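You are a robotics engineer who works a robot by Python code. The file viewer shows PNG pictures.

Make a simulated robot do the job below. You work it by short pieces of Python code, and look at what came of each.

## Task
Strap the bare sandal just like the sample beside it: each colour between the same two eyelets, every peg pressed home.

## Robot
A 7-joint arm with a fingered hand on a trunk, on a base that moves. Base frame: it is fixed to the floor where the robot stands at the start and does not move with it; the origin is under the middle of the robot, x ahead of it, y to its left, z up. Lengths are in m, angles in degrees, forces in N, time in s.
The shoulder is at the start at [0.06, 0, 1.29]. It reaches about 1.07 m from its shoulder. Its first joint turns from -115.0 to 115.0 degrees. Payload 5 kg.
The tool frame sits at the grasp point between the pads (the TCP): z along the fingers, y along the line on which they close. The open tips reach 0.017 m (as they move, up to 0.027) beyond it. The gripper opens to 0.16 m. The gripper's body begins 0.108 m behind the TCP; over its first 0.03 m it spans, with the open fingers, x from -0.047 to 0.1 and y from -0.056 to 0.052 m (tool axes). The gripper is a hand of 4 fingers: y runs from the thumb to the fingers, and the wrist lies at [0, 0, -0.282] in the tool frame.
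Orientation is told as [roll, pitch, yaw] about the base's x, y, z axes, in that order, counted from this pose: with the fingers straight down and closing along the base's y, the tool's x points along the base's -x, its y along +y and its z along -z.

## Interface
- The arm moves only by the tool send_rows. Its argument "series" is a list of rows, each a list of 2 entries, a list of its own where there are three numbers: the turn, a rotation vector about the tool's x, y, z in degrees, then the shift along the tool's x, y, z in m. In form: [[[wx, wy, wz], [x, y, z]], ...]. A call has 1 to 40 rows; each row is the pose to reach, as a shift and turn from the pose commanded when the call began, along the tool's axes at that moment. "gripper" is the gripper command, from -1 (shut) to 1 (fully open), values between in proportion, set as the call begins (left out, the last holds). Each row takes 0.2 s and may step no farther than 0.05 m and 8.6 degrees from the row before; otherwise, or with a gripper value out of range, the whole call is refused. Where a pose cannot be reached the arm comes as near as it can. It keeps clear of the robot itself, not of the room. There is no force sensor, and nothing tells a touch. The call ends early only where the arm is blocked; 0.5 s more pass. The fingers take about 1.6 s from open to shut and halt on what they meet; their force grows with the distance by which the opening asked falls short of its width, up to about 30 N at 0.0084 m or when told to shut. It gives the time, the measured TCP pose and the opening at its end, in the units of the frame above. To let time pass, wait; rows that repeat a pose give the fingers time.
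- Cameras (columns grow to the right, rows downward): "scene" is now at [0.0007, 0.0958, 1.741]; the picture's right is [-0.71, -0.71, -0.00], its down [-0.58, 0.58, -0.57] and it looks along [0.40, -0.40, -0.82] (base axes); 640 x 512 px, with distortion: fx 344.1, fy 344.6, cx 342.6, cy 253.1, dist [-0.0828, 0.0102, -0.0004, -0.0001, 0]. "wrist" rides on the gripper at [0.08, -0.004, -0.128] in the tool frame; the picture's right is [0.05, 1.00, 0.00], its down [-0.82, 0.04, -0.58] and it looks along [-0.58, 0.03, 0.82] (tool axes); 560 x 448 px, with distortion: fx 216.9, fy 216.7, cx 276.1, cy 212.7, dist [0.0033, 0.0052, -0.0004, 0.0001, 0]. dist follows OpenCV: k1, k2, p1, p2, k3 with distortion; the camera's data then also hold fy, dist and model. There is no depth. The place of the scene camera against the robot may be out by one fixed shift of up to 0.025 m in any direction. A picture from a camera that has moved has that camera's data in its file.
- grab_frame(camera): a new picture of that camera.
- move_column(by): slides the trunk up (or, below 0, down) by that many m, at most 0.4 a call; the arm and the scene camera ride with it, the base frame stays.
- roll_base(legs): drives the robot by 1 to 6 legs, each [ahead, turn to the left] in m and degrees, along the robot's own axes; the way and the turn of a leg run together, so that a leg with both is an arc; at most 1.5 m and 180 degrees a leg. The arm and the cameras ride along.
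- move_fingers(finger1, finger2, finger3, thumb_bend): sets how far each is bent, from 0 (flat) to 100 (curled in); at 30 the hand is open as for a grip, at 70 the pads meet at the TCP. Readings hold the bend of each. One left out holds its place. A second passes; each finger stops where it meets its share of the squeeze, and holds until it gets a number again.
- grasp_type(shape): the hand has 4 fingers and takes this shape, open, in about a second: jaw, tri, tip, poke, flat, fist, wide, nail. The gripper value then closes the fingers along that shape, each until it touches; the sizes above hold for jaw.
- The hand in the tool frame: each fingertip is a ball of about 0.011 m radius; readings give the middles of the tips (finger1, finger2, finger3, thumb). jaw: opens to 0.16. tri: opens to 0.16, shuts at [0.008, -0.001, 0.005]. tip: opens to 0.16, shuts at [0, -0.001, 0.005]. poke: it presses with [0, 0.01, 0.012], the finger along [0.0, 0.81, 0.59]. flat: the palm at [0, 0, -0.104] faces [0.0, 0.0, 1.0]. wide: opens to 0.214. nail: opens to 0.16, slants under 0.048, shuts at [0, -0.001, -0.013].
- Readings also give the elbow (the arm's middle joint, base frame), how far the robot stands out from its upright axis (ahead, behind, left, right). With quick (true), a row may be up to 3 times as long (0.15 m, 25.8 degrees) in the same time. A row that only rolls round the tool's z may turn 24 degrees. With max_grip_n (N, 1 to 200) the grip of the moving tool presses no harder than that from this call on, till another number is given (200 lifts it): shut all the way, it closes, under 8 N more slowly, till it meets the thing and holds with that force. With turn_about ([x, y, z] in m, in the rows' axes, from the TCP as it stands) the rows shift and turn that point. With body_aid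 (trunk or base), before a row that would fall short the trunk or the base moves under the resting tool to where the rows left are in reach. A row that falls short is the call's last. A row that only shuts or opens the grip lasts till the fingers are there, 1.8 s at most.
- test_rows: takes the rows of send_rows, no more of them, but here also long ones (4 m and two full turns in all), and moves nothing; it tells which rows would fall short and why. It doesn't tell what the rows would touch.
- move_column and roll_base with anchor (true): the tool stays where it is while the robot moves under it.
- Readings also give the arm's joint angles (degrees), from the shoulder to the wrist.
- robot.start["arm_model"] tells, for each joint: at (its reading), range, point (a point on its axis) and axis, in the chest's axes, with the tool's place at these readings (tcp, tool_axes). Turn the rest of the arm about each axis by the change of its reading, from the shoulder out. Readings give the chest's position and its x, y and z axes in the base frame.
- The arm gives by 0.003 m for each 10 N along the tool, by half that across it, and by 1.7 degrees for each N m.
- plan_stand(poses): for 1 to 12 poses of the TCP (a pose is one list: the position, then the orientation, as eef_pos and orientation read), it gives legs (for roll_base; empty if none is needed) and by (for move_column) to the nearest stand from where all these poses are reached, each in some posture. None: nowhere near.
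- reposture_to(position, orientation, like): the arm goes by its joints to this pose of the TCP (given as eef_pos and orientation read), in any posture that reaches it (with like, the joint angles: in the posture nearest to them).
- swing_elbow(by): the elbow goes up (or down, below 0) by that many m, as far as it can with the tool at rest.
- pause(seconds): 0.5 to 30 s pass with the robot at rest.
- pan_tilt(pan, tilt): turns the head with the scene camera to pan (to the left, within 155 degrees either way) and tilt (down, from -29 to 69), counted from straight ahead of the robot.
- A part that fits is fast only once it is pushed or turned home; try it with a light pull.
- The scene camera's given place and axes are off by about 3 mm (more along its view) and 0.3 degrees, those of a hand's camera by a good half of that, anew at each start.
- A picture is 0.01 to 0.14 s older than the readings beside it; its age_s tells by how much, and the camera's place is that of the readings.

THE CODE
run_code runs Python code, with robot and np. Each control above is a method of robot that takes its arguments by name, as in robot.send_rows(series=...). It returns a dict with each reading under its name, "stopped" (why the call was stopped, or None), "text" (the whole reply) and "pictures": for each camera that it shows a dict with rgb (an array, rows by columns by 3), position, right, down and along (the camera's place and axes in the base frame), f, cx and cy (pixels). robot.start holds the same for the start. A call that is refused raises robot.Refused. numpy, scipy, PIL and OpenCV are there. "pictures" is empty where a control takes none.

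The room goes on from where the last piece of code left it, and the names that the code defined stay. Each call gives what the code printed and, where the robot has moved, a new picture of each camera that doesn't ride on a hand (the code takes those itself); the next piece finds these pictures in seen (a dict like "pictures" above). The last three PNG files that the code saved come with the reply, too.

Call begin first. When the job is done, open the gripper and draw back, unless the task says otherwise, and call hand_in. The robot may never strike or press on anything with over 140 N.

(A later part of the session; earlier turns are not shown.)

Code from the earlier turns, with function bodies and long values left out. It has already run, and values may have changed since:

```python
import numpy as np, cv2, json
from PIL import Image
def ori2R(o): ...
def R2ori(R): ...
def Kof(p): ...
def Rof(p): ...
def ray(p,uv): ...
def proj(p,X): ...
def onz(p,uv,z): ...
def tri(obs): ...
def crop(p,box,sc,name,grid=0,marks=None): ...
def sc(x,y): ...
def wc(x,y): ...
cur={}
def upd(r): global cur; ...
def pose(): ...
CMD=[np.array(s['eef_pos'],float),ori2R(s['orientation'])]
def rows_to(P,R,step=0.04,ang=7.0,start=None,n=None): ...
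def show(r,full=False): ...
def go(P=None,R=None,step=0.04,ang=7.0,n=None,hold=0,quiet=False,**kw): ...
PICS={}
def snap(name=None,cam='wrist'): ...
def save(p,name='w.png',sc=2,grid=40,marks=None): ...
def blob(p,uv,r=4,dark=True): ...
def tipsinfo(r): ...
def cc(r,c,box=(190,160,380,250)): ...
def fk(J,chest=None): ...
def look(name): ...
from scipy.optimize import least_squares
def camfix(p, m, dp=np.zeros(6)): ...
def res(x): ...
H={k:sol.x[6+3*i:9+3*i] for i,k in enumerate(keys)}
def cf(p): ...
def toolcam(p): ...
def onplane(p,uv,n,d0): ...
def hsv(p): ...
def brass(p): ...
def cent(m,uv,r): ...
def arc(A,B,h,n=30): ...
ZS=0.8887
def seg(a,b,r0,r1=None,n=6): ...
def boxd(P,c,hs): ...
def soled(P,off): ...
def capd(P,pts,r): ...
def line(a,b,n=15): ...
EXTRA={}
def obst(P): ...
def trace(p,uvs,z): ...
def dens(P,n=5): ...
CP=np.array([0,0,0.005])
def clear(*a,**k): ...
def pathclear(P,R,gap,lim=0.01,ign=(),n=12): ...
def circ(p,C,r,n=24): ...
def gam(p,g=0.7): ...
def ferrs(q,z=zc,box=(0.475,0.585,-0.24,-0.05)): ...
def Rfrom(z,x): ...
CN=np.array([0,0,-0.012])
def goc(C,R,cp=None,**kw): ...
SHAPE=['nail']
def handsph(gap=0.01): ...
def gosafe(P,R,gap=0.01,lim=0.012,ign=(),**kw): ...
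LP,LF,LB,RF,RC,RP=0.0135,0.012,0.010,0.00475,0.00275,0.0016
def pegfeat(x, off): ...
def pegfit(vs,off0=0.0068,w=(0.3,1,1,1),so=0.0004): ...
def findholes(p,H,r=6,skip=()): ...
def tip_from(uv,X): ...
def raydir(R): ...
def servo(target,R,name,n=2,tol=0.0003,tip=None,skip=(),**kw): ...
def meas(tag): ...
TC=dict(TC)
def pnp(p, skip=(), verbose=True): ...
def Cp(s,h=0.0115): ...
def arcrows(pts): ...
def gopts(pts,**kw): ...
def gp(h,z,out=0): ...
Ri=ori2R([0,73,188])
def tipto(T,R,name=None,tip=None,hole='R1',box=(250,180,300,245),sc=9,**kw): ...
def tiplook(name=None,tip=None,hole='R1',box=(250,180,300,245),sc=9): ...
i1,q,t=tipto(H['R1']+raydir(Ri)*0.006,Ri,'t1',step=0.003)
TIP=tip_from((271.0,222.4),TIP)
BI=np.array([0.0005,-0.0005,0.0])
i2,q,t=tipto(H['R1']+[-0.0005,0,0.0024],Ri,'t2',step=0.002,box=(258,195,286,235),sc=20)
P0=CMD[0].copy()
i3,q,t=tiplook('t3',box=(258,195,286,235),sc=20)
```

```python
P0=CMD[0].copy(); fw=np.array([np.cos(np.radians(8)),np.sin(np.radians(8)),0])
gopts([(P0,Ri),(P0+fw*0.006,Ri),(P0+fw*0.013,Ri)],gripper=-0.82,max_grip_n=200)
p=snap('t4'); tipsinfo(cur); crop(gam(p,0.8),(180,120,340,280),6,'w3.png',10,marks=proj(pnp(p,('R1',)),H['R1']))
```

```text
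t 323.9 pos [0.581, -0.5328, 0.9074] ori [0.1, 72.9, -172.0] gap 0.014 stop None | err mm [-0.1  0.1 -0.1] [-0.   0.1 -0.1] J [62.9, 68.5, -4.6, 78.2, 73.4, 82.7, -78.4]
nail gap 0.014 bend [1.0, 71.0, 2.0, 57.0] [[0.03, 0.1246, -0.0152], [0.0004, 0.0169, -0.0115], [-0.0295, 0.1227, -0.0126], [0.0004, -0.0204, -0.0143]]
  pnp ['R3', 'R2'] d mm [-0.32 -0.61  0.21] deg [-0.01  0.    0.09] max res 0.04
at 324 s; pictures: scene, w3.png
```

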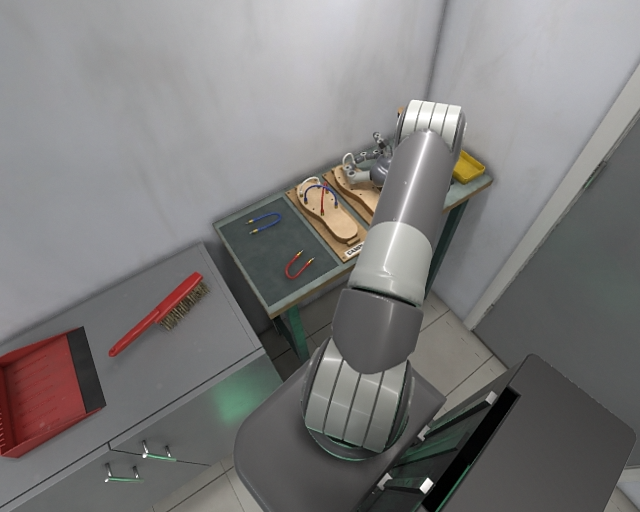

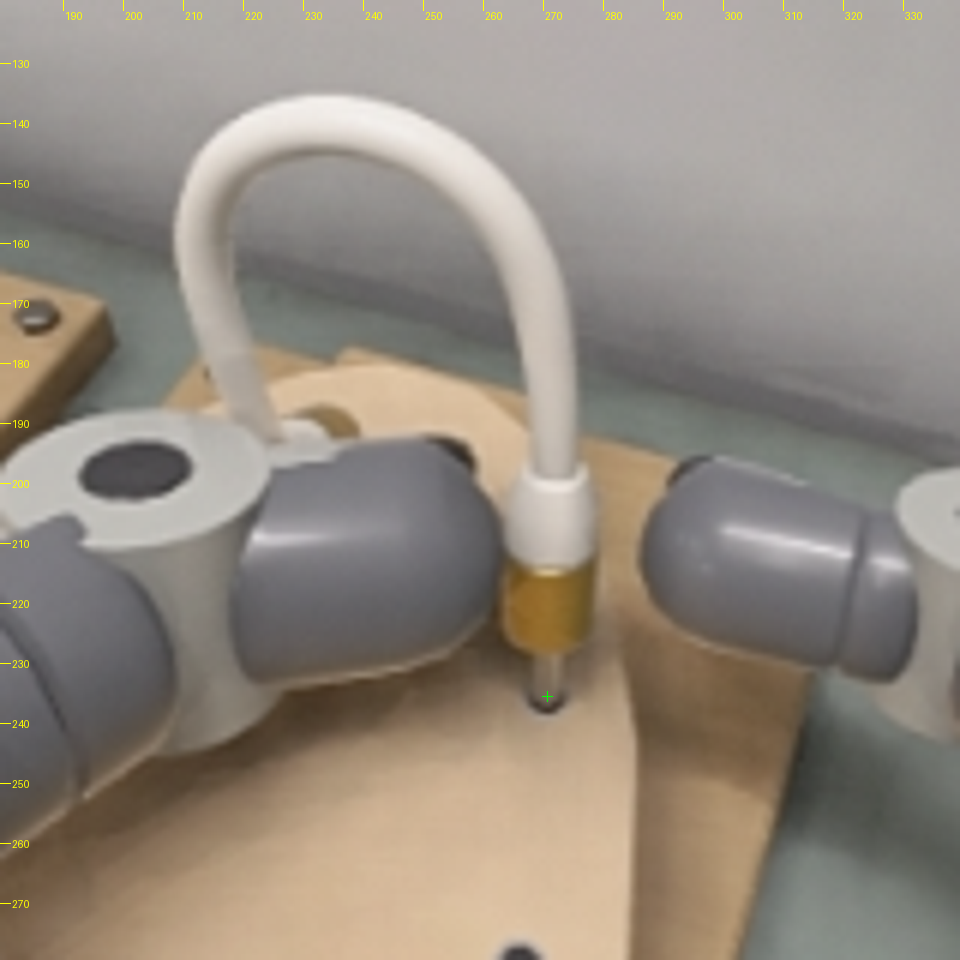

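```python
LF,LB=0.0123,0.0105
def fitstand(q,hole,vs,uj=None):
    # axis through the hole; unknown: lean forward (along hand heading), lean sideways, pin depth
    f=q['R'][:,2].copy(); f[2]=0; f/=np.linalg.norm(f); l=np.cross([0,0,1],f)
    def model(x):
        up=np.array([0,0,1.])+np.tan(x[0])*f+np.tan(x[1])*l; up/=np.linalg.norm(up)
        B=H[hole]+up*(LP-x[2]); c=q['position']-B; n=c-up*(c@up); n/=np.linalg.norm(n)
        return proj(q,[B+up*(LF+LB)+n*RC,B+up*LF+n*RF,B+n*RF,B+up*LF]),B,up
    vs=np.array(vs,float); ok=~np.isnan(vs)
    def rs(x):
        m=model(x)[0]; return np.r_[((m[:3,1]-vs)*[0.5,1,1])[ok]/0.3,(m[3,0]-uj)/0.3 if uj else x[1]/0.01,x[0]/0.5]
    sol=least_squares(rs,[0.1,0,0.004],x_scale=[.1,.1,.001]); m,B,up=model(sol.x)
    sd=np.sqrt(np.diag(np.linalg.inv(sol.jac.T@sol.jac)))
    print('  lean fwd,left',np.degrees(sol.x[:2]).round(1),'+-',np.degrees(sd[0]).round(1),'depth mm',(sol.x[2]*1000).round(1),'+-',(sd[2]*1000).round(1),'res',(m[:3,1]-vs).round(1))
    return B,up
q=pnp(p,('R1',)); crop(gam(p,0.7),(255,190,290,245),18,'w2.png',5,marks=proj(q,H['R1']))
B,up=fitstand(q,'R1',[199,213.7,228.2],271.3)
for s_ in (0.008,0.012,0.016): print(s_,(q['R'].T@(B+up*s_-q['P'])*1000).round(1))
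print(q['R'].T@up)
```

```text
pnp ['R3', 'R2'] d mm [-0.32 -0.61  0.21] deg [-0.01  0.    0.09] max res 0.04
  lean fwd,left [12.8  1.2] +- 2.1 depth mm 1.7 +- 0.8 res [-0.6  0.2 -0.1]
0.008 [ -3.3  -2.4 -12.5]
0.012 [  0.7  -2.5 -12.8]
0.016 [  4.7  -2.6 -13.1]
[ 0.99696836 -0.01993221 -0.07521166]
at 324 s; pictures: w2.png
```

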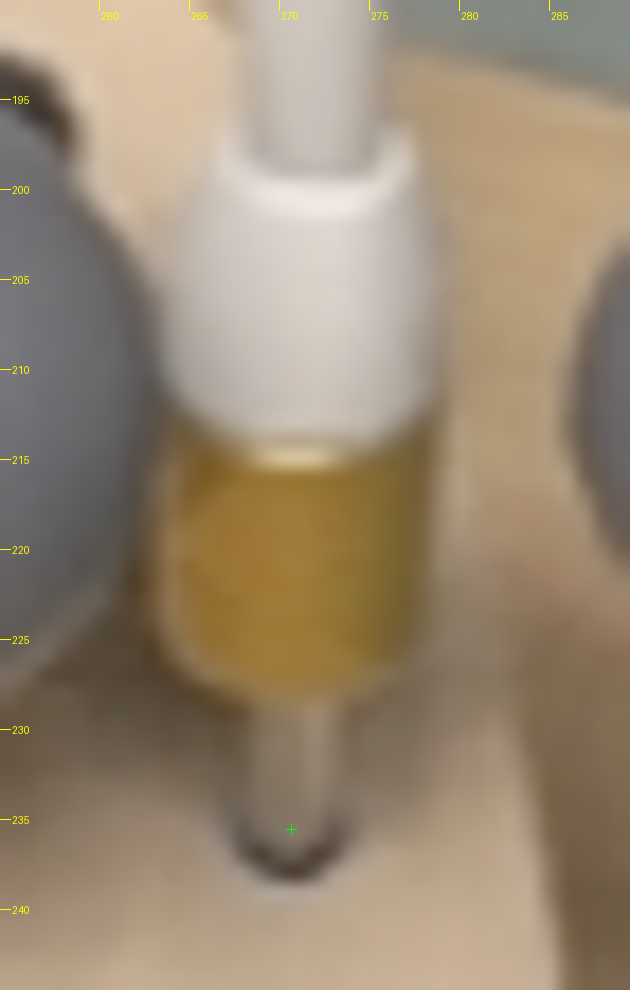

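```python
go(CMD[0]-Ri[:,1]*0.0018,gripper=-1,max_grip_n=3,hold=3); tipsinfo(cur); p=look('t5'); q=pnp(p,('R1',))
i1=crop(gam(p,0.7),(255,190,290,245),14,None,5,marks=proj(q,H['R1']))
Xp=B+up*0.0115; PT=q['R'].T@(Xp-q['P']); print('pinch in tool',PT*1000)
PT[1]=onplane(TC,(272.5,212),[1,0,0],0)[1]; print(PT*1000)
Lp=np.linalg.norm(Xp-H['R1']); BI=q['P']-CMD[0]; print(Lp,BI*1000)
X0=q['P']+q['R']@PT; X1=H['R1']+[0,0,Lp-0.0007]
pts=[]
for t in np.linspace(0,1,9)[1:]:
    R=ori2R([0,73-9*t,188]); pts.append((X0*(1-t)+X1*t-R@PT-BI,R))
gopts(pts); p=look('t6'); tipsinfo(cur); q=pnp(p,('R1',)); print('pinch-hole',((q['P']+q['R']@PT-H['R1'])*1000).round(1))
i2=crop(gam(p,0.7),(255,190,290,245),14,None,5,marks=proj(q,H['R1']))
Image.fromarray(np.hstack([i1,i2])).save('w2.png')
```

```text
t 325.2 pos [0.5814, -0.5318, 0.9072] ori [0.1, 72.9, -172.0] gap 0.0063 stop None | err mm [ 0.6 -0.6 -0.3] [-0.   0.1 -0.1] J [62.9, 68.4, -4.5, 78.5, 73.5, 82.7, -78.6]
nail gap 0.0063 bend [9.0, 73.0, 9.0, 59.0] [[0.0294, 0.1149, -0.0057], [-0.0008, 0.0129, -0.0131], [-0.0302, 0.1163, -0.007], [-0.0002, -0.0156, -0.014]]
t 325.8 pos [0.5814, -0.5318, 0.9072] ori [0.1, 72.9, -172.0] gap 0.0063 stop None | err mm [ 0.6 -0.6 -0.3] [-0.   0.1 -0.1] J [62.9, 68.4, -4.5, 78.5, 73.5, 82.7, -78.6]
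  pnp ['R3', 'R2'] d mm [-0.3  -0.81  0.04] deg [-0.01  0.    0.03] max res 0.01
pinch in tool [  0.3574818   -1.28641604 -13.11217818]
[  0.3574818   -1.64762356 -13.11217818]
0.02331065742415187 [-0.01927417 -1.12614069 -0.09402741]
t 327.6 pos [0.5765, -0.5327, 0.9058] ori [0.6, 64.1, -171.5] gap 0.006 stop None | err mm [1.5 0.1 0.3] [-0.2 -0.1 -0. ] J [59.0, 64.1, -8.9, 80.7, 72.5, 76.1, -71.3]
t 328.3 pos [0.5762, -0.5328, 0.9056] ori [0.7, 64.0, -171.5] gap 0.006 stop None | err mm [1.2 0.  0.1] [-0.3 -0.  -0.1] J [59.0, 64.1, -8.9, 80.8, 72.6, 76.0, -71.3]
nail gap 0.006 bend [11.0, 73.0, 14.0, 59.0] [[0.0304, 0.1129, -0.0048], [-0.0008, 0.0129, -0.0131], [-0.0296, 0.1112, -0.0045], [-0.0002, -0.0156, -0.014]]
  pnp ['R2'] d mm [-0.18 -0.73 -0.05] deg [-0.01  0.    0.02] max res 0.01
pinch-hole [ 0.4  0.4 22.7]
at 328 s; pictures: scene, w2.png
```

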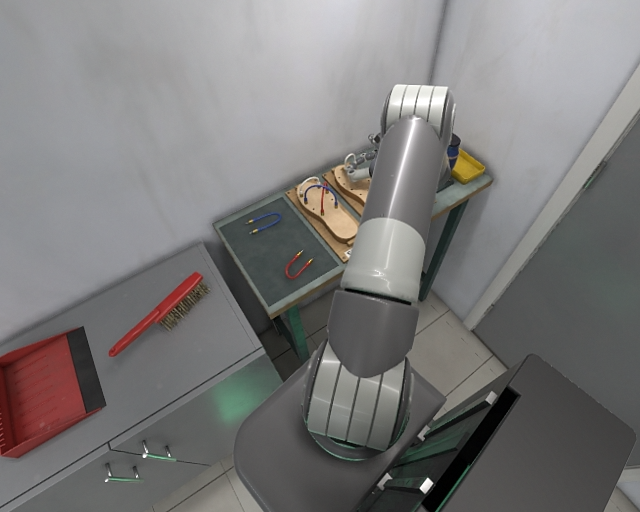

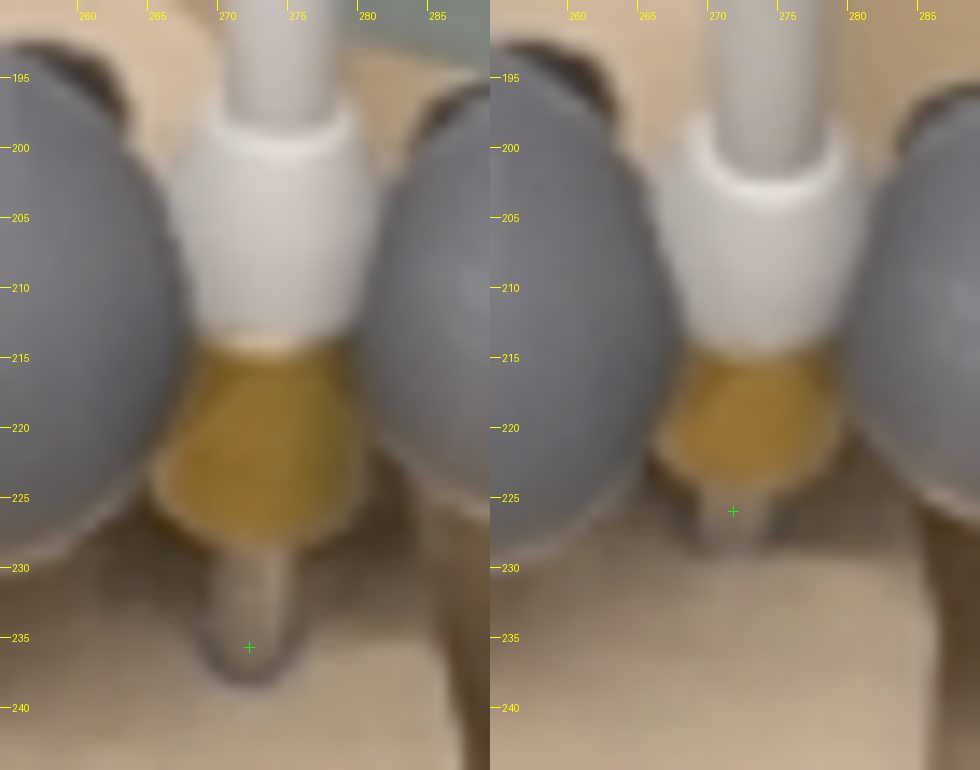

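```python
B,up=fitstand(q,'R1',[202.3,215,224.7],273.2)
Rp=CMD[1].copy(); P0=CMD[0]+[-0.0003,-0.0003,0]
go(max_grip_n=18,hold=3); tipsinfo(cur)
ims=[]
for dz in (0.003,0.006):
    go(P0-[0,0,dz],step=0.0015); p=look('t7'); tipsinfo(cur); q=pnp(p,('R1',)); print('pinch-hole',((q['P']+q['R']@PT-H['R1'])*1000).round(1))
    ims.append(crop(gam(p,0.7),(255,190,290,245),14,None,5,marks=proj(q,H['R1'])))
Image.fromarray(np.hstack(ims)).save('w2.png'); save(p)
```

```text
lean fwd,left [ 5.2 -0. ] +- 1.4 depth mm 3.7 +- 0.9 res [ 0.3 -0.1  0. ]
t 329.5 pos [0.5762, -0.5328, 0.9054] ori [0.7, 64.0, -171.5] gap 0.0043 stop None | err mm [ 1.2  0.  -0.1] [-0.3 -0.  -0.1] J [59.0, 64.1, -8.9, 80.8, 72.6, 76.0, -71.4]
nail gap 0.0043 bend [18.0, 74.0, 25.0, 86.0] [[0.0294, 0.1051, -0.0004], [-0.0004, 0.0117, -0.0117], [-0.03, 0.0967, 0.004], [-0.0002, -0.0149, -0.0146]]
t 330.5 pos [0.575, -0.5323, 0.9041] ori [0.7, 64.0, -171.5] gap 0.0043 stop None | err mm [0.3 0.8 1.6] [-0.3 -0.  -0.1] J [59.0, 64.4, -8.8, 80.6, 72.6, 76.0, -71.6]
t 331.1 pos [0.575, -0.5323, 0.9041] ori [0.7, 64.0, -171.5] gap 0.0043 stop None | err mm [0.3 0.8 1.6] [-0.3 -0.  -0.1] J [59.0, 64.4, -8.9, 80.6, 72.6, 76.0, -71.5]
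nail gap 0.0043 bend [26.0, 74.0, 27.0, 86.0] [[0.0303, 0.0958, 0.0039], [-0.0004, 0.0117, -0.0117], [-0.0306, 0.0946, 0.0048], [-0.0002, -0.0149, -0.0146]]
  pnp ['R3', 'R2'] d mm [ 0.   -0.66  0.08] deg [-0.01  0.01 -0.01] max res 0.04
pinch-hole [-0.2  0.6 20.6]
t 332.2 pos [0.5749, -0.5324, 0.9008] ori [0.7, 64.0, -171.5] gap 0.0044 stop None | err mm [0.2 0.7 1.3] [-0.3 -0.  -0.1] J [59.1, 64.7, -8.8, 80.5, 72.7, 76.0, -71.7]
t 332.9 pos [0.5749, -0.5323, 0.9007] ori [0.7, 64.0, -171.5] gap 0.0044 stop None | err mm [0.2 0.8 1.2] [-0.3 -0.  -0.1] J [59.1, 64.7, -8.8, 80.5, 72.7, 76.0, -71.7]
nail gap 0.0044 bend [26.0, 74.0, 27.0, 86.0] [[0.0304, 0.0952, 0.0046], [-0.0004, 0.0117, -0.0117], [-0.0306, 0.0946, 0.0048], [-0.0001, -0.0151, -0.015]]
  pnp ['R3', 'R2'] d mm [-0.07 -0.66  0.92] deg [-0.01  0.03 -0.02] max res 0.08
pinch-hole [-0.3  0.6 18.2]
at 333 s; pictures: scene, w2.png, w.png
```

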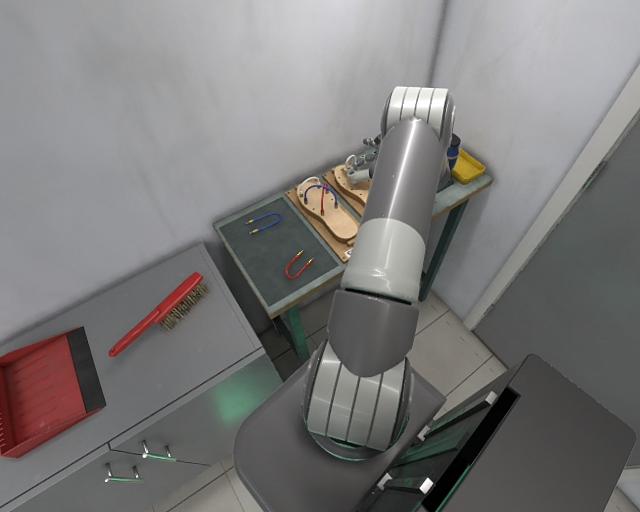

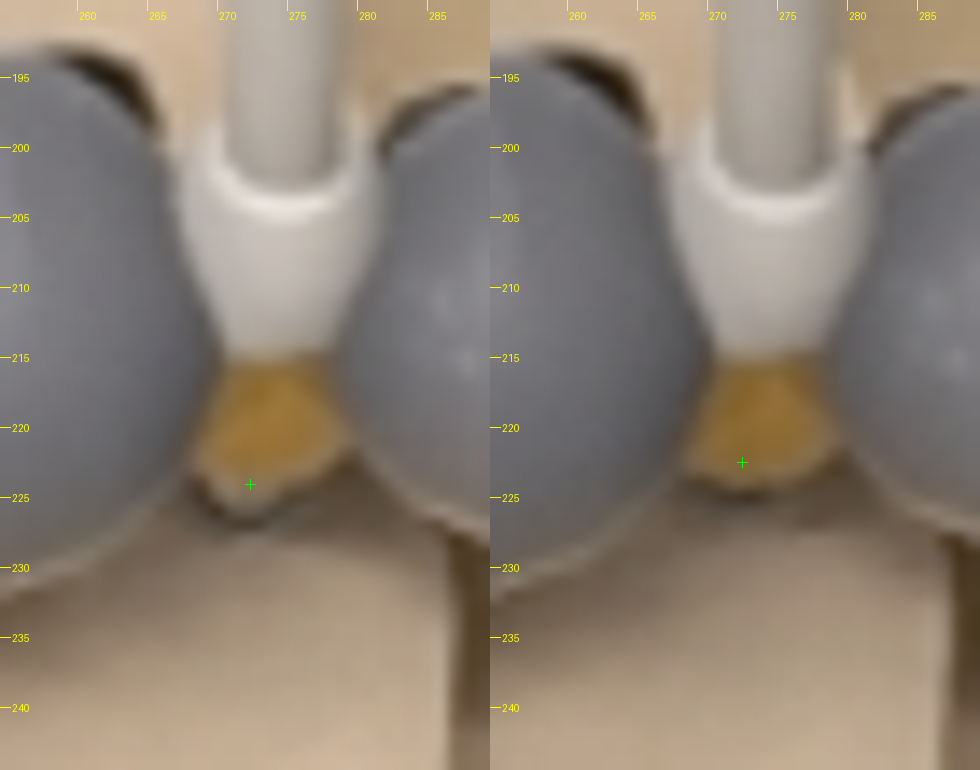

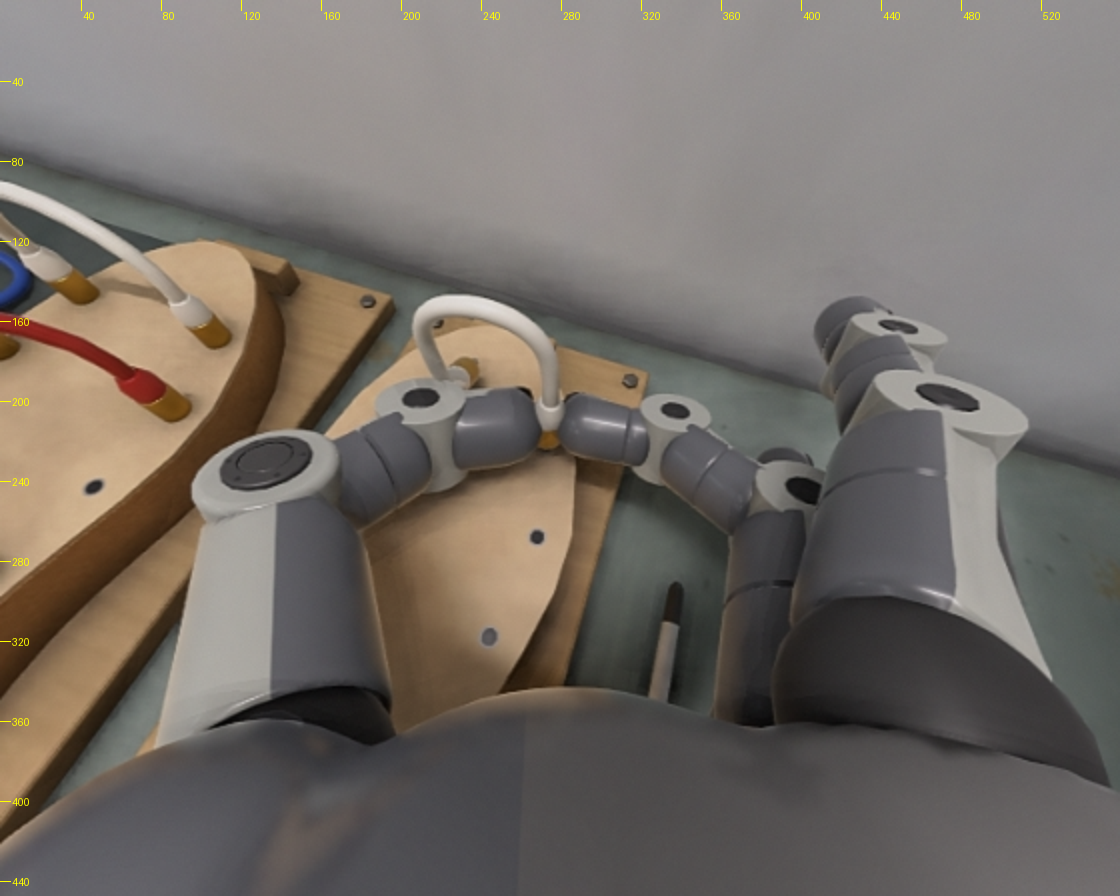

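```python
go(CMD[0]+[0,0,0.001],gripper=-0.8,max_grip_n=200,hold=2)
go(CMD[0]-CMD[1][:,2]*0.035,step=0.007); pa=look('u0')
gosafe(CMD[0]+[-0.01,0.01,0.085],[0,50,180],0.016)
r=upd(robot.grasp_type(shape='tip')); SHAPE[0]='tip'
go(gripper=-0.45,hold=6); upd(robot.pause(seconds=1))
gosafe([0.565,-0.505,0.965],[0,35,180],0.045); pb=look('u1')
Image.fromarray(np.hstack([crop(gam(x,0.8),(190,90,340,260),4.5,None,10) for x in(pa,pb)])).save('w2.png')
sc_=robot.grab_frame(camera='scene')['pictures']['scene']; crop(sc_,(300,120,420,210),9,'w3.png',10)
```

```text
t 334.8 pos [0.5749, -0.5325, 0.9005] ori [0.6, 64.0, -171.5] gap 0.0156 stop None | err mm [0.2 0.6 0. ] [-0.3 -0.  -0. ] J [59.1, 64.7, -8.8, 80.4, 72.7, 76.0, -71.7]
t 336.5 pos [0.544, -0.5366, 0.9157] ori [0.7, 64.0, -171.6] gap 0.0156 stop None | err mm [ 0.4  0.9 -0.1] [-0.3 -0.  -0.2] J [61.4, 62.1, -9.3, 83.6, 70.0, 78.3, -73.3]
t 337.1 pos [0.5443, -0.5368, 0.9161] ori [0.7, 64.0, -171.5] gap 0.0156 stop None | err mm [0.7 0.7 0.3] [-0.3 -0.  -0.1] J [61.4, 62.1, -9.3, 83.5, 70.0, 78.4, -73.2]
t 338.1 pos [0.5345, -0.5278, 1.0009] ori [0.2, 50.1, 179.6] gap 0.0157 stop None | err mm [ 0.9 -0.3  0.1] [-0.1 -0.1 -0.6] J [49.9, 44.4, -18.8, 95.2, 68.7, 63.8, -51.5]
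t 342.5 pos [0.5346, -0.5273, 1.0011] ori [0.1, 50.0, 179.8] gap 0.0447 stop None | err mm [1.  0.2 0.3] [-0.1  0.  -0.3] J [50.0, 44.4, -18.8, 95.0, 68.5, 63.8, -51.6]
t 344.7 pos [0.5648, -0.5055, 0.9647] ori [0.0, 35.3, -179.9] gap 0.0447 stop None | err mm [-0.2 -0.5 -0.3] [ 0.  -0.3  0.1] J [38.1, 47.2, -25.4, 89.4, 57.3, 56.2, -30.3]
t 345.3 pos [0.565, -0.505, 0.9646] ori [0.1, 35.3, -179.8] gap 0.0447 stop None | err mm [ 0.   0.  -0.4] [-0.1 -0.3  0.1] J [38.1, 47.2, -25.4, 89.5, 57.3, 56.2, -30.3]
at 345 s; pictures: scene, w2.png, w3.png
```

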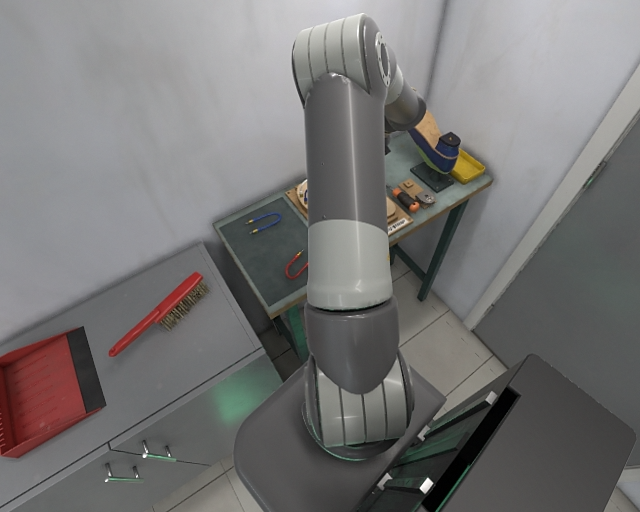

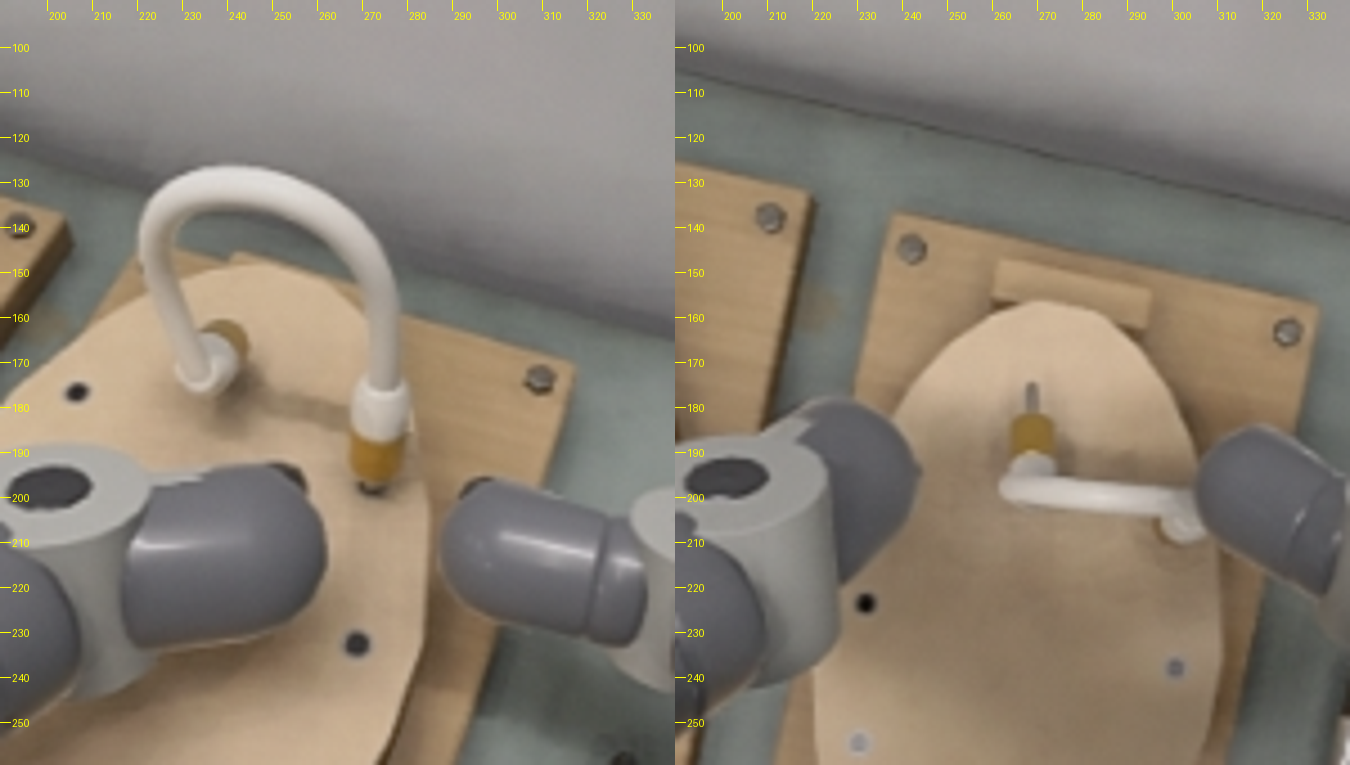

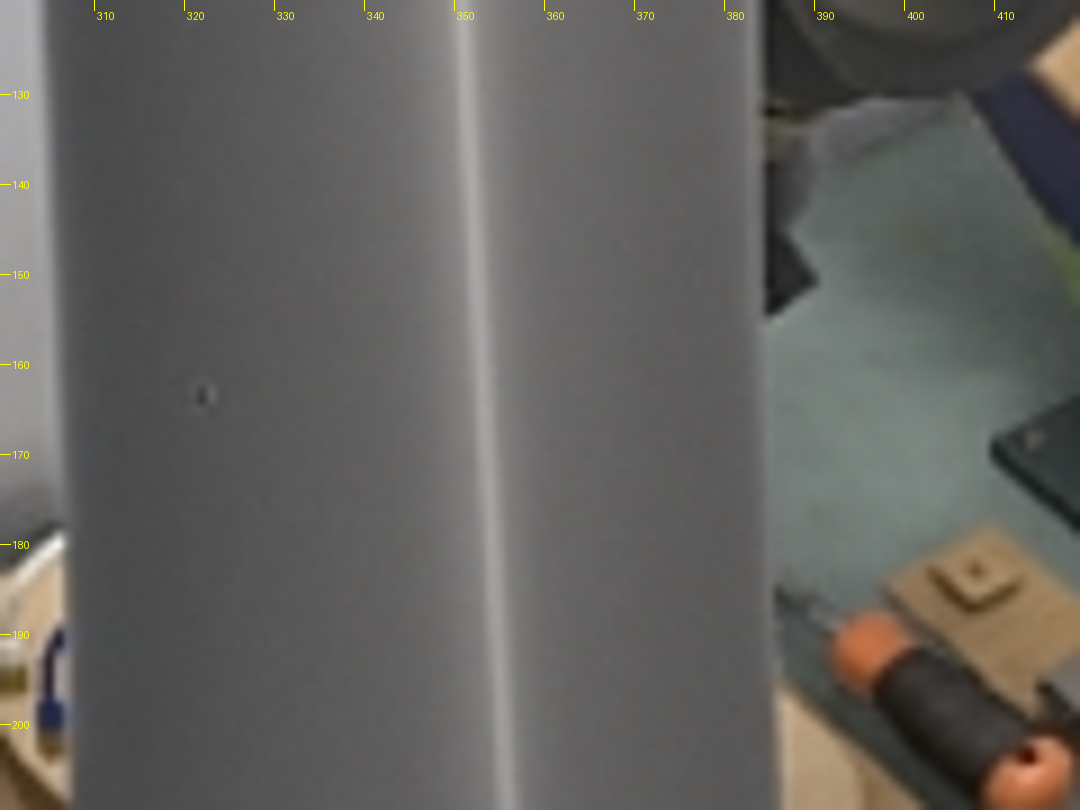

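```python
import inspect
p=look('v0')
save(p)
print(p.keys())
```

```text
t 345.9 pos [0.5651, -0.505, 0.9646] ori [0.1, 35.3, -179.8] gap 0.0447 stop None | err mm [ 0.1  0.  -0.4] [-0.1 -0.3  0.1] J [38.1, 47.2, -25.4, 89.5, 57.4, 56.2, -30.3]
dict_keys(['position', 'right', 'down', 'along', 'f', 'cx', 'cy', 'fy', 'dist', 'model', 'age_s', 'rgb', 'tcp', 'cmd', 'tips'])
at 346 s; pictures: scene, w.png
```

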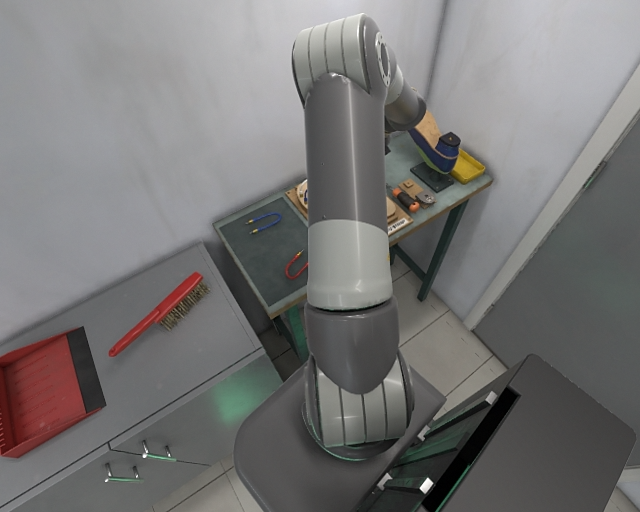

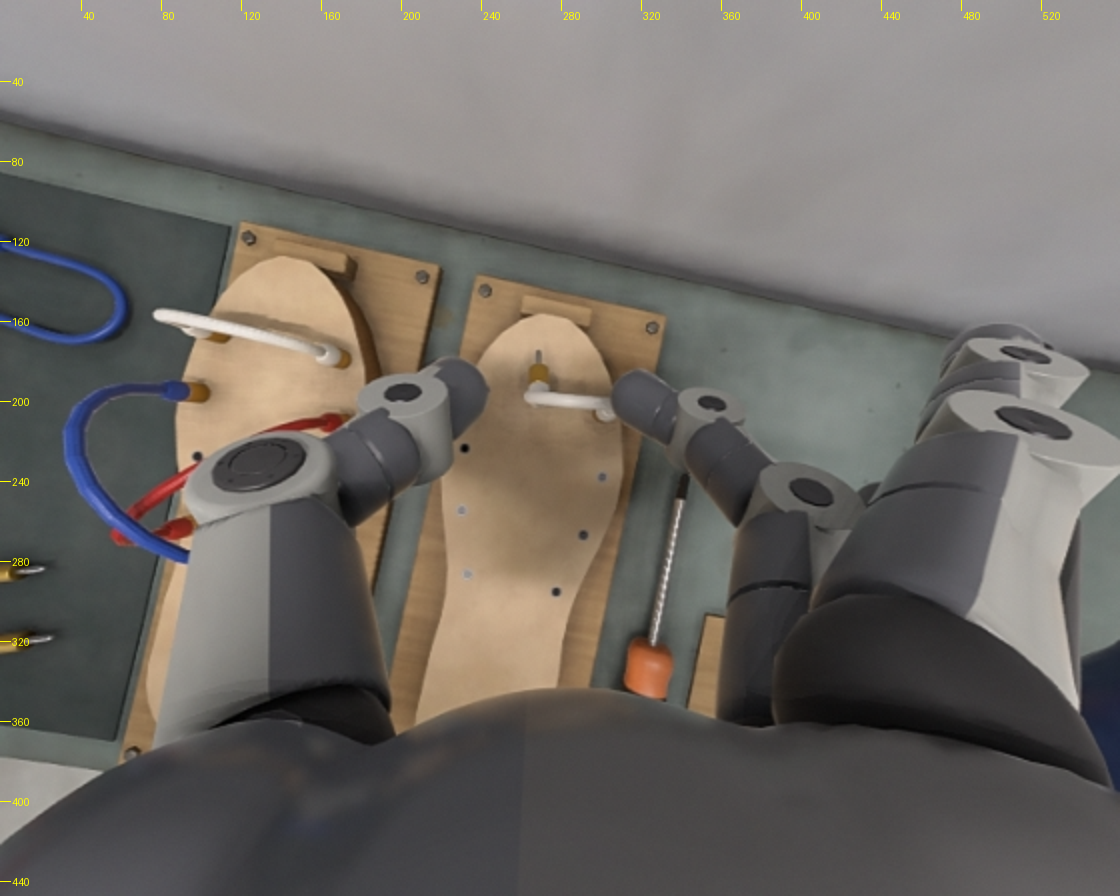

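```python
print(H); print(TC, CP, CN, TIP, BI)
crop(PICS['u0'],(200,120,320,220),9,'a.png',grid=10)
crop(PICS['v0'],(240,160,330,230),11,'b.png',grid=10)
```

```text
{'R4': array([ 0.46938652, -0.51506255,  0.88857726]), 'R3': array([ 0.49961377, -0.52808636,  0.88862175]), 'R2': array([ 0.53044809, -0.5366806 ,  0.88876447]), 'R1': array([ 0.56328258, -0.53391898,  0.88884052]), 'L4': array([ 0.4772694 , -0.46829243,  0.88869895]), 'L3': array([ 0.51033956, -0.46414397,  0.88865272]), 'L2': array([ 0.54270435, -0.46418122,  0.8887376 ]), 'L1': array([ 0.57347671, -0.47321073,  0.88877957])}
{'position': array([ 0.07956077, -0.00344384, -0.12859688]), 'right': array([5.24239652e-02, 9.98622817e-01, 6.07916267e-04]), 'down': array([-0.81719754,  0.04324928, -0.57472893]), 'along': array([-0.57396533,  0.02963249,  0.81834072]), 'f': 216.9, 'cx': 276.1, 'cy': 212.7, 'fy': 216.7, 'dist': array([ 0.0033,  0.0052, -0.0004,  0.0001,  0.    ]), 'model': 'radial', 'age_s': 0.047, 'rgb': array([[[155, 152, 152],
        [158, 154, 154],
        [159, 154, 154],
        ...,
        [150, 146, 146],
        [149, 146, 146],
        [150, 148, 147]],

       [[158, 153, 153],
        [158, 154, 153],
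        [158, 153, 153],
        ...,
        [148, 145, 144],
        [148, 145, 144],
        [149, 147, 145]],

       [[158, 153, 154],
        [158, 154, 154],
        [159, 154, 154],
        ...,
        [150, 146, 146],
        [149, 146, 145],
        [150, 147, 145]],

       ...,

       [[ 94,  94,  99],
        [ 94,  94,  99],
        [ 94,  94,  99],
        ...,
        [117, 113, 113],
        [118, 114, 114],
        [117, 113, 113]],

       [[ 95,  94, 100],
        [ 95,  94, 100],
        [ 95,  94, 100],
        ...,
        [117, 113, 113],
        [118, 114, 114],
        [118, 113, 114]],

       [[ 96,  94, 101],
        [ 94,  93,  99],
        [ 94,  94,  99],
        ...,
        [119, 114, 115],
        [118, 113, 114],
        [118, 113, 114]]], shape=(448, 560, 3), dtype=uint8), 'tcp': (array([ 0.5504, -0.4892,  0.9404]), array([[ 0.56635729, -0.15956952,  0.80856477],
       [-0.09071574, -0.98718619, -0.13127867],
       [ 0.81915204,  0.00100108, -0.57357556]])), 'cmd': (array([ 0.55, -0.49,  0.94]), array([[ 0.56651476, -0.15643447,  0.80906692],
       [-0.08972712, -0.98768834, -0.12814361],
       [ 0.81915204,  0.        , -0.57357644]])), 'tips': [[0.0302, 0.1254, -0.0151], [0.0003, 0.0344, 0.0059], [-0.0298, 0.1215, -0.0131], [-0.0006, -0.0371, 0.0035]]} [0.    0.    0.005] [ 0.     0.    -0.012] [-0.02073681 -0.00211803  0.00134496] [-1.92741700e-05 -1.12614069e-03 -9.40274135e-05]
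at 346 s; pictures: a.png, b.png
```

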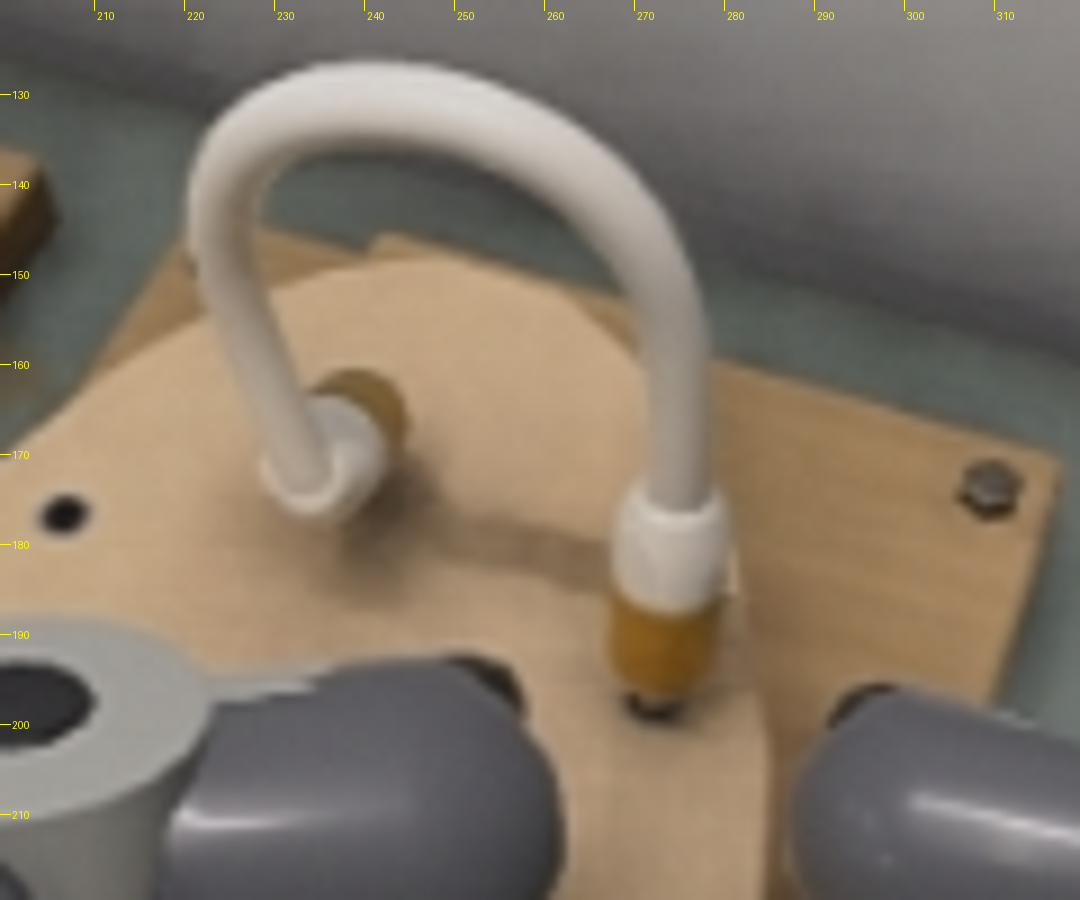

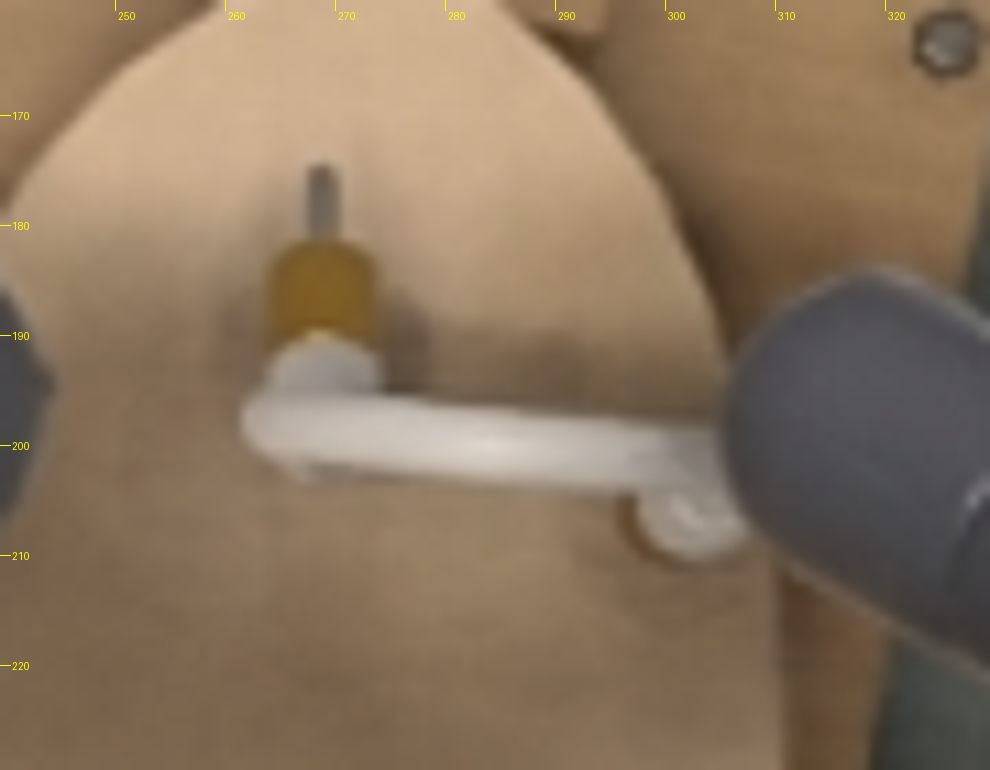

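```python
print(LP,LF,LB,RF,RC,RP)
q0=pnp(PICS['u0']); q1=pnp(PICS['v0'])
print(q0['P'],q0['R'][:,2])
def pegpts(B,a):
    # a: unit vector from ferrule bottom toward boot top
    return dict(tip=B-a*LP,B=B,J=B+a*LF,T=B+a*(LF+LB))
def circ(C,a,r,n=24):
    e=np.cross(a,[0.3,0.5,0.1]); e/=np.linalg.norm(e); f=np.cross(a,e)
    return np.array([C+r*(np.cos(t)*e+np.sin(t)*f) for t in np.linspace(0,2*np.pi,n,endpoint=False)])
def drawpeg(q,B,a):
    return np.vstack([proj(q,circ(B,a,RF)),proj(q,circ(B+a*LF,a,RF)),proj(q,circ(B+a*(LF+LB),a,RF*0.9)),proj(q,[B-a*LP])])
def mk(x):
    a=np.array([np.cos(x[3])*np.cos(x[4]),np.cos(x[3])*np.sin(x[4]),np.sin(x[3])]); return x[:3],a
def rs(x):
    B,a=mk(x); d=pegpts(B,a)
    tipc=B-a*(LP-RP)
    return np.r_[proj(q1,tipc)[0]-[268.8,176.0], (proj(q0,d['T'])[0]-[233.3,172.0])*0.7, (proj(q0,B)[0]-[239,166])*0.7, proj(q1,d['J'])[0][0]-268.8, (tipc[2]-ZS-RP)/0.0005]
sol=least_squares(rs,[0.587,-0.498,0.897,0.6,np.pi],x_scale=[.001,.001,.001,.1,.1]); B,a=mk(sol.x)
print(sol.fun.round(1),B,a,np.degrees(sol.x[3:])); print(pegpts(B,a))
A=crop(q0,(220,150,260,190),14,None,grid=10,marks=drawpeg(q0,B,a)); Bm=crop(q1,(250,168,290,208),14,None,grid=10,marks=drawpeg(q1,B,a))
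im=Image.new('RGB',(1120,560)); im.paste(A,(0,0)); im.paste(Bm,(560,0)); im.save('a.png')
```

```text
0.0135 0.0123 0.0105 0.00475 0.00275 0.0016
  pnp ['R4', 'R3', 'R2', 'L1'] d mm [-0.26 -0.97  0.24] deg [ 0.06 -0.01 -0.06] max res 0.14
  pnp ['R4', 'R3', 'R2', 'L2'] d mm [-0.58 -1.23  0.13] deg [-0.06  0.05 -0.1 ] max res 0.11
[ 0.54368795 -0.53811068  0.91619524] [ 0.89085844  0.12027172 -0.43807072]
[-0.1  0.1 -0.1  0.   0.2 -0.1  0.1 -0. ] [ 0.58425422 -0.50080621  0.89741021] [-0.80025317 -0.04387035  0.5980554 ] [ 36.73075256 183.13784726]
{'tip': array([ 0.59505764, -0.50021396,  0.88933646]), 'B': array([ 0.58425422, -0.50080621,  0.89741021]), 'J': array([ 0.57441111, -0.50134582,  0.90476629]), 'T': array([ 0.56600845, -0.50180645,  0.91104587])}
at 346 s; pictures: a.png
```

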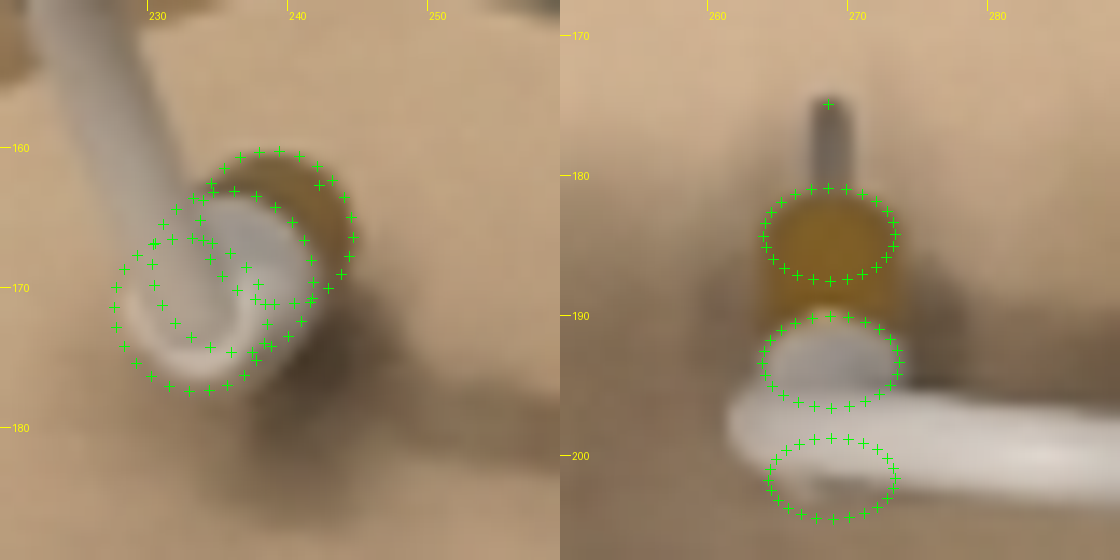

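```python
PB,Pa=B.copy(),a.copy()
tipsinfo(cur)
```

```text
tip gap 0.0447 bend [2.0, 59.0, 2.0, 59.0] [[0.0297, 0.1241, -0.0145], [0.0007, 0.0321, 0.0055], [-0.0305, 0.1241, -0.0154], [-0.0001, -0.0353, 0.004]]
at 346 s; pictures: none, as the robot has not moved
```

```python
R1=H['R1']
EXTRA.clear()
EXTRA['Qpeg']=(line(R1+[0,0,0.008],R1+[0,0,0.0255]),0.00475)
EXTRA['Qcord']=(line(R1+[0,0,0.028],R1+[0,0.003,0.06]),0.00275)
for s in (0.010,0.016):
  C=PB+Pa*s
  for yaw in (188,194,200):
    for pit in (15,25,35,45):
        R=ori2R([0,pit,yaw]); P=C-R@CP
        print(s,yaw,pit,[c for c in clear(P,R,0.018,0.006) if c[2]!='sole' or c[0]<1.5])
```

```text
0.01 188 15 [(-1.4, 'f2', 'Qpeg'), (-0.4, 'f2', 'Qcord')]
0.01 188 25 [(-3.8, 'f2', 'Qpeg'), (-2.9, 'f2', 'Qcord')]
0.01 188 35 [(-6.3, 'f2', 'Qpeg'), (-5.0, 'f2', 'Qcord')]
0.01 188 45 [(-8.4, 'f2', 'Qpeg'), (-6.6, 'f2', 'Qcord')]
0.01 194 15 [(2.0, 'f2', 'Qpeg'), (3.2, 'f2', 'Qcord'), (5.6, 'f1', 'wall')]
0.01 194 25 [(-0.4, 'f2', 'Qpeg'), (0.5, 'f2', 'Qcord')]
0.01 194 35 [(-2.9, 'f2', 'Qpeg'), (-1.5, 'f2', 'Qcord')]
0.01 194 45 [(-5.0, 'f2', 'Qpeg'), (-3.2, 'f2', 'Qcord')]
0.01 200 15 [(-4.8, 'f1', 'wall'), (5.3, 'f2', 'Qpeg')]
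0.01 200 25 [(-0.8, 'f1', 'wall'), (3.1, 'f2', 'Qpeg'), (4.0, 'f2', 'Qcord')]
0.01 200 35 [(0.6, 'f2', 'Qpeg'), (1.7, 'f2', 'Qcord'), (3.7, 'f1', 'wall')]
0.01 200 45 [(-1.5, 'f2', 'Qpeg'), (0.2, 'f2', 'Qcord')]
0.016 188 15 [(-5.3, 'f2', 'Qpeg'), (-4.3, 'f2', 'Qcord')]
0.016 188 25 [(-7.4, 'f2', 'Qpeg'), (-6.2, 'f2', 'Qcord')]
0.016 188 35 [(-9.4, 'f2', 'Qpeg'), (-7.9, 'f2', 'Qcord')]
0.016 188 45 [(-11.3, 'f2', 'Qpeg'), (-9.2, 'f2', 'Qcord')]
0.016 194 15 [(-2.2, 'f2', 'Qpeg'), (-1.0, 'f2', 'Qcord')]
0.016 194 25 [(-4.2, 'f2', 'Qpeg'), (-3.2, 'f2', 'Qcord')]
0.016 194 35 [(-6.2, 'f2', 'Qpeg'), (-4.9, 'f2', 'Qcord')]
0.016 194 45 [(-7.9, 'f2', 'Qpeg'), (-6.1, 'f2', 'Qcord')]
0.016 200 15 [(-0.1, 'f1', 'wall'), (1.0, 'f2', 'Qpeg'), (2.4, 'f2', 'Qcord')]
0.016 200 25 [(-1.0, 'f2', 'Qpeg'), (0.1, 'f2', 'Qcord'), (3.8, 'f1', 'wall')]
0.016 200 35 [(-2.8, 'f2', 'Qpeg'), (-1.8, 'f2', 'Qcord')]
0.016 200 45 [(-4.5, 'f2', 'Qpeg'), (-3.2, 'f2', 'Qcord')]
at 346 s; pictures: none, as the robot has not moved
```

```python
T=PB+Pa*(LF+LB); Qt=R1+[0,0,0.029]
n=np.cross(T-Qt,[0,0,1]); n/=np.linalg.norm(n)
loop=np.array([onplane(q0,uv,n,n@Qt) for uv in [(274,170),(273.5,155),(270,144),(264,137),(255,132),(243,130),(231,133),(225,142),(226,152),(231,166)]])
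print(loop.round(4)); print(proj(q1,loop).round(1))
lp=np.vstack([line(loop[i],loop[i+1]) for i in range(len(loop)-1)])
EXTRA['loop']=(lp,0.00275); EXTRA.pop('Qcord')
C=PB+Pa*0.010
R=ori2R([0,22,195])
for d in [(0,0,0),(0.003,0,0.008),(0.006,0,0.016),(0.008,0,0.03),(0.008,0,0.045),(0.008,0,0.06),(0.004,0,0.075),(0.0,0,0.09)]:
    P=C+np.array(d)+[0,0.002,0]-R@CP
    print(d,clear(P,R,0.02,0.006))
```

```text
[[ 0.5633 -0.5337  0.9243]
 [ 0.5634 -0.5327  0.9388]
 [ 0.5636 -0.5301  0.9475]
 [ 0.5639 -0.5263  0.952 ]
 [ 0.5644 -0.5208  0.9542]
 [ 0.565  -0.5134  0.9538]
 [ 0.5657 -0.5053  0.9494]
 [ 0.5662 -0.5001  0.9408]
 [ 0.5662 -0.4993  0.9316]
 [ 0.5661 -0.501   0.9177]]
[[304.7 205.6]
 [306.4 204.9]
 [305.1 204. ]
 [301.1 203.1]
 [294.2 202. ]
 [284.3 200.7]
 [273.5 199.7]
 [266.8 199.5]
 [266.  200.1]
 [268.1 201.2]]
(0, 0, 0) [(0.9, 'f2', 'Qpeg'), (1.1, 'f2', 'loop'), (2.6, 'th', 'sole'), (2.8, 'f2', 'sole')]
(0.003, 0, 0.008) [(4.0, 'f1', 'wall'), (4.0, 'f2', 'loop')]
(0.006, 0, 0.016) [(1.0, 'f1', 'wall')]
(0.008, 0, 0.03) [(-0.9, 'f1', 'wall')]
(0.008, 0, 0.045) [(-0.9, 'f1', 'wall')]
(0.008, 0, 0.06) [(-0.9, 'f1', 'wall')]
(0.004, 0, 0.075) [(3.0, 'f1', 'wall')]
(0.0, 0, 0.09) []
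at 346 s; pictures: none, as the robot has not moved
```

```python
def gcmd(gap): return gap/0.08-1+0.0  # rough
print(cur['finger_gap'])
go([0.570,-0.503,0.995],[0,24,186],gripper=-0.76,hold=3)
R=ori2R([0,22,188])
for d in [(0.009,0.0,0.07),(0.009,0.001,0.035)]:
    P=C+np.array(d)-R@CP
    print(pathclear(P,R,0.02,0.006))
    gosafe(P,R,0.02,0.001,step=0.015)
R=ori2R([0,22,191]); P=C+np.array([0.006,0.002,0.016])-R@CP
print(pathclear(P,R,0.02,0.006)); gosafe(P,R,0.02,0.001,step=0.008)
p=look('v1'); q=pnp(p); tipsinfo(cur)
crop(q,(220,160,340,260),9,'a.png',grid=10,marks=drawpeg(q,PB,Pa)); save(p)
```

```text
0.0447
t 347.4 pos [0.5704, -0.5025, 0.9948] ori [-0.1, 24.0, -173.9] gap 0.0188 stop None | err mm [ 0.4  0.5 -0.2] [0.1 0.  0.1] J [32.6, 48.8, -31.8, 79.0, 37.2, 66.7, -18.6]
{}
t 348.4 pos [0.5835, -0.5025, 0.9786] ori [-0.2, 22.3, -172.1] gap 0.0191 stop None | err mm [ 0.1 -1.   0.6] [ 0.2 -0.3 -0. ] J [32.2, 52.0, -31.6, 75.1, 35.5, 67.7, -17.6]
{}
t 349.3 pos [0.5836, -0.5008, 0.9427] ori [0.2, 21.9, -171.9] gap 0.0191 stop None | err mm [ 0.2 -0.3 -0.3] [-0.2  0.1  0. ] J [32.6, 54.5, -30.2, 75.8, 38.0, 64.1, -18.4]
{('f2', 'loop'): (4.5, 1.0)}
t 350.2 pos [0.5806, -0.4992, 0.9247] ori [0.0, 21.7, -169.0] gap 0.0191 stop None | err mm [0.2 0.4 0.7] [-0.1  0.3  0. ] J [34.0, 56.1, -28.7, 75.2, 38.1, 63.8, -21.7]
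t 350.8 pos [0.5816, -0.4991, 0.9235] ori [0.0, 21.8, -169.1] gap 0.0191 stop None | err mm [ 1.2  0.5 -0.5] [-0.   0.2 -0.1] J [34.0, 56.0, -28.7, 75.3, 38.1, 63.7, -21.7]
  pnp ['R4', 'R3', 'R2', 'L4'] d mm [-0.55 -0.98  0.13] deg [-0.05 -0.02 -0.03] max res 0.16
tip gap 0.0191 bend [1.0, 65.0, 3.0, 65.0] [[0.0297, 0.125, -0.0154], [0.0, 0.0204, 0.0059], [-0.0302, 0.1219, -0.012], [-0.0004, -0.022, 0.0037]]
at 351 s; pictures: scene, a.png, w.png
```

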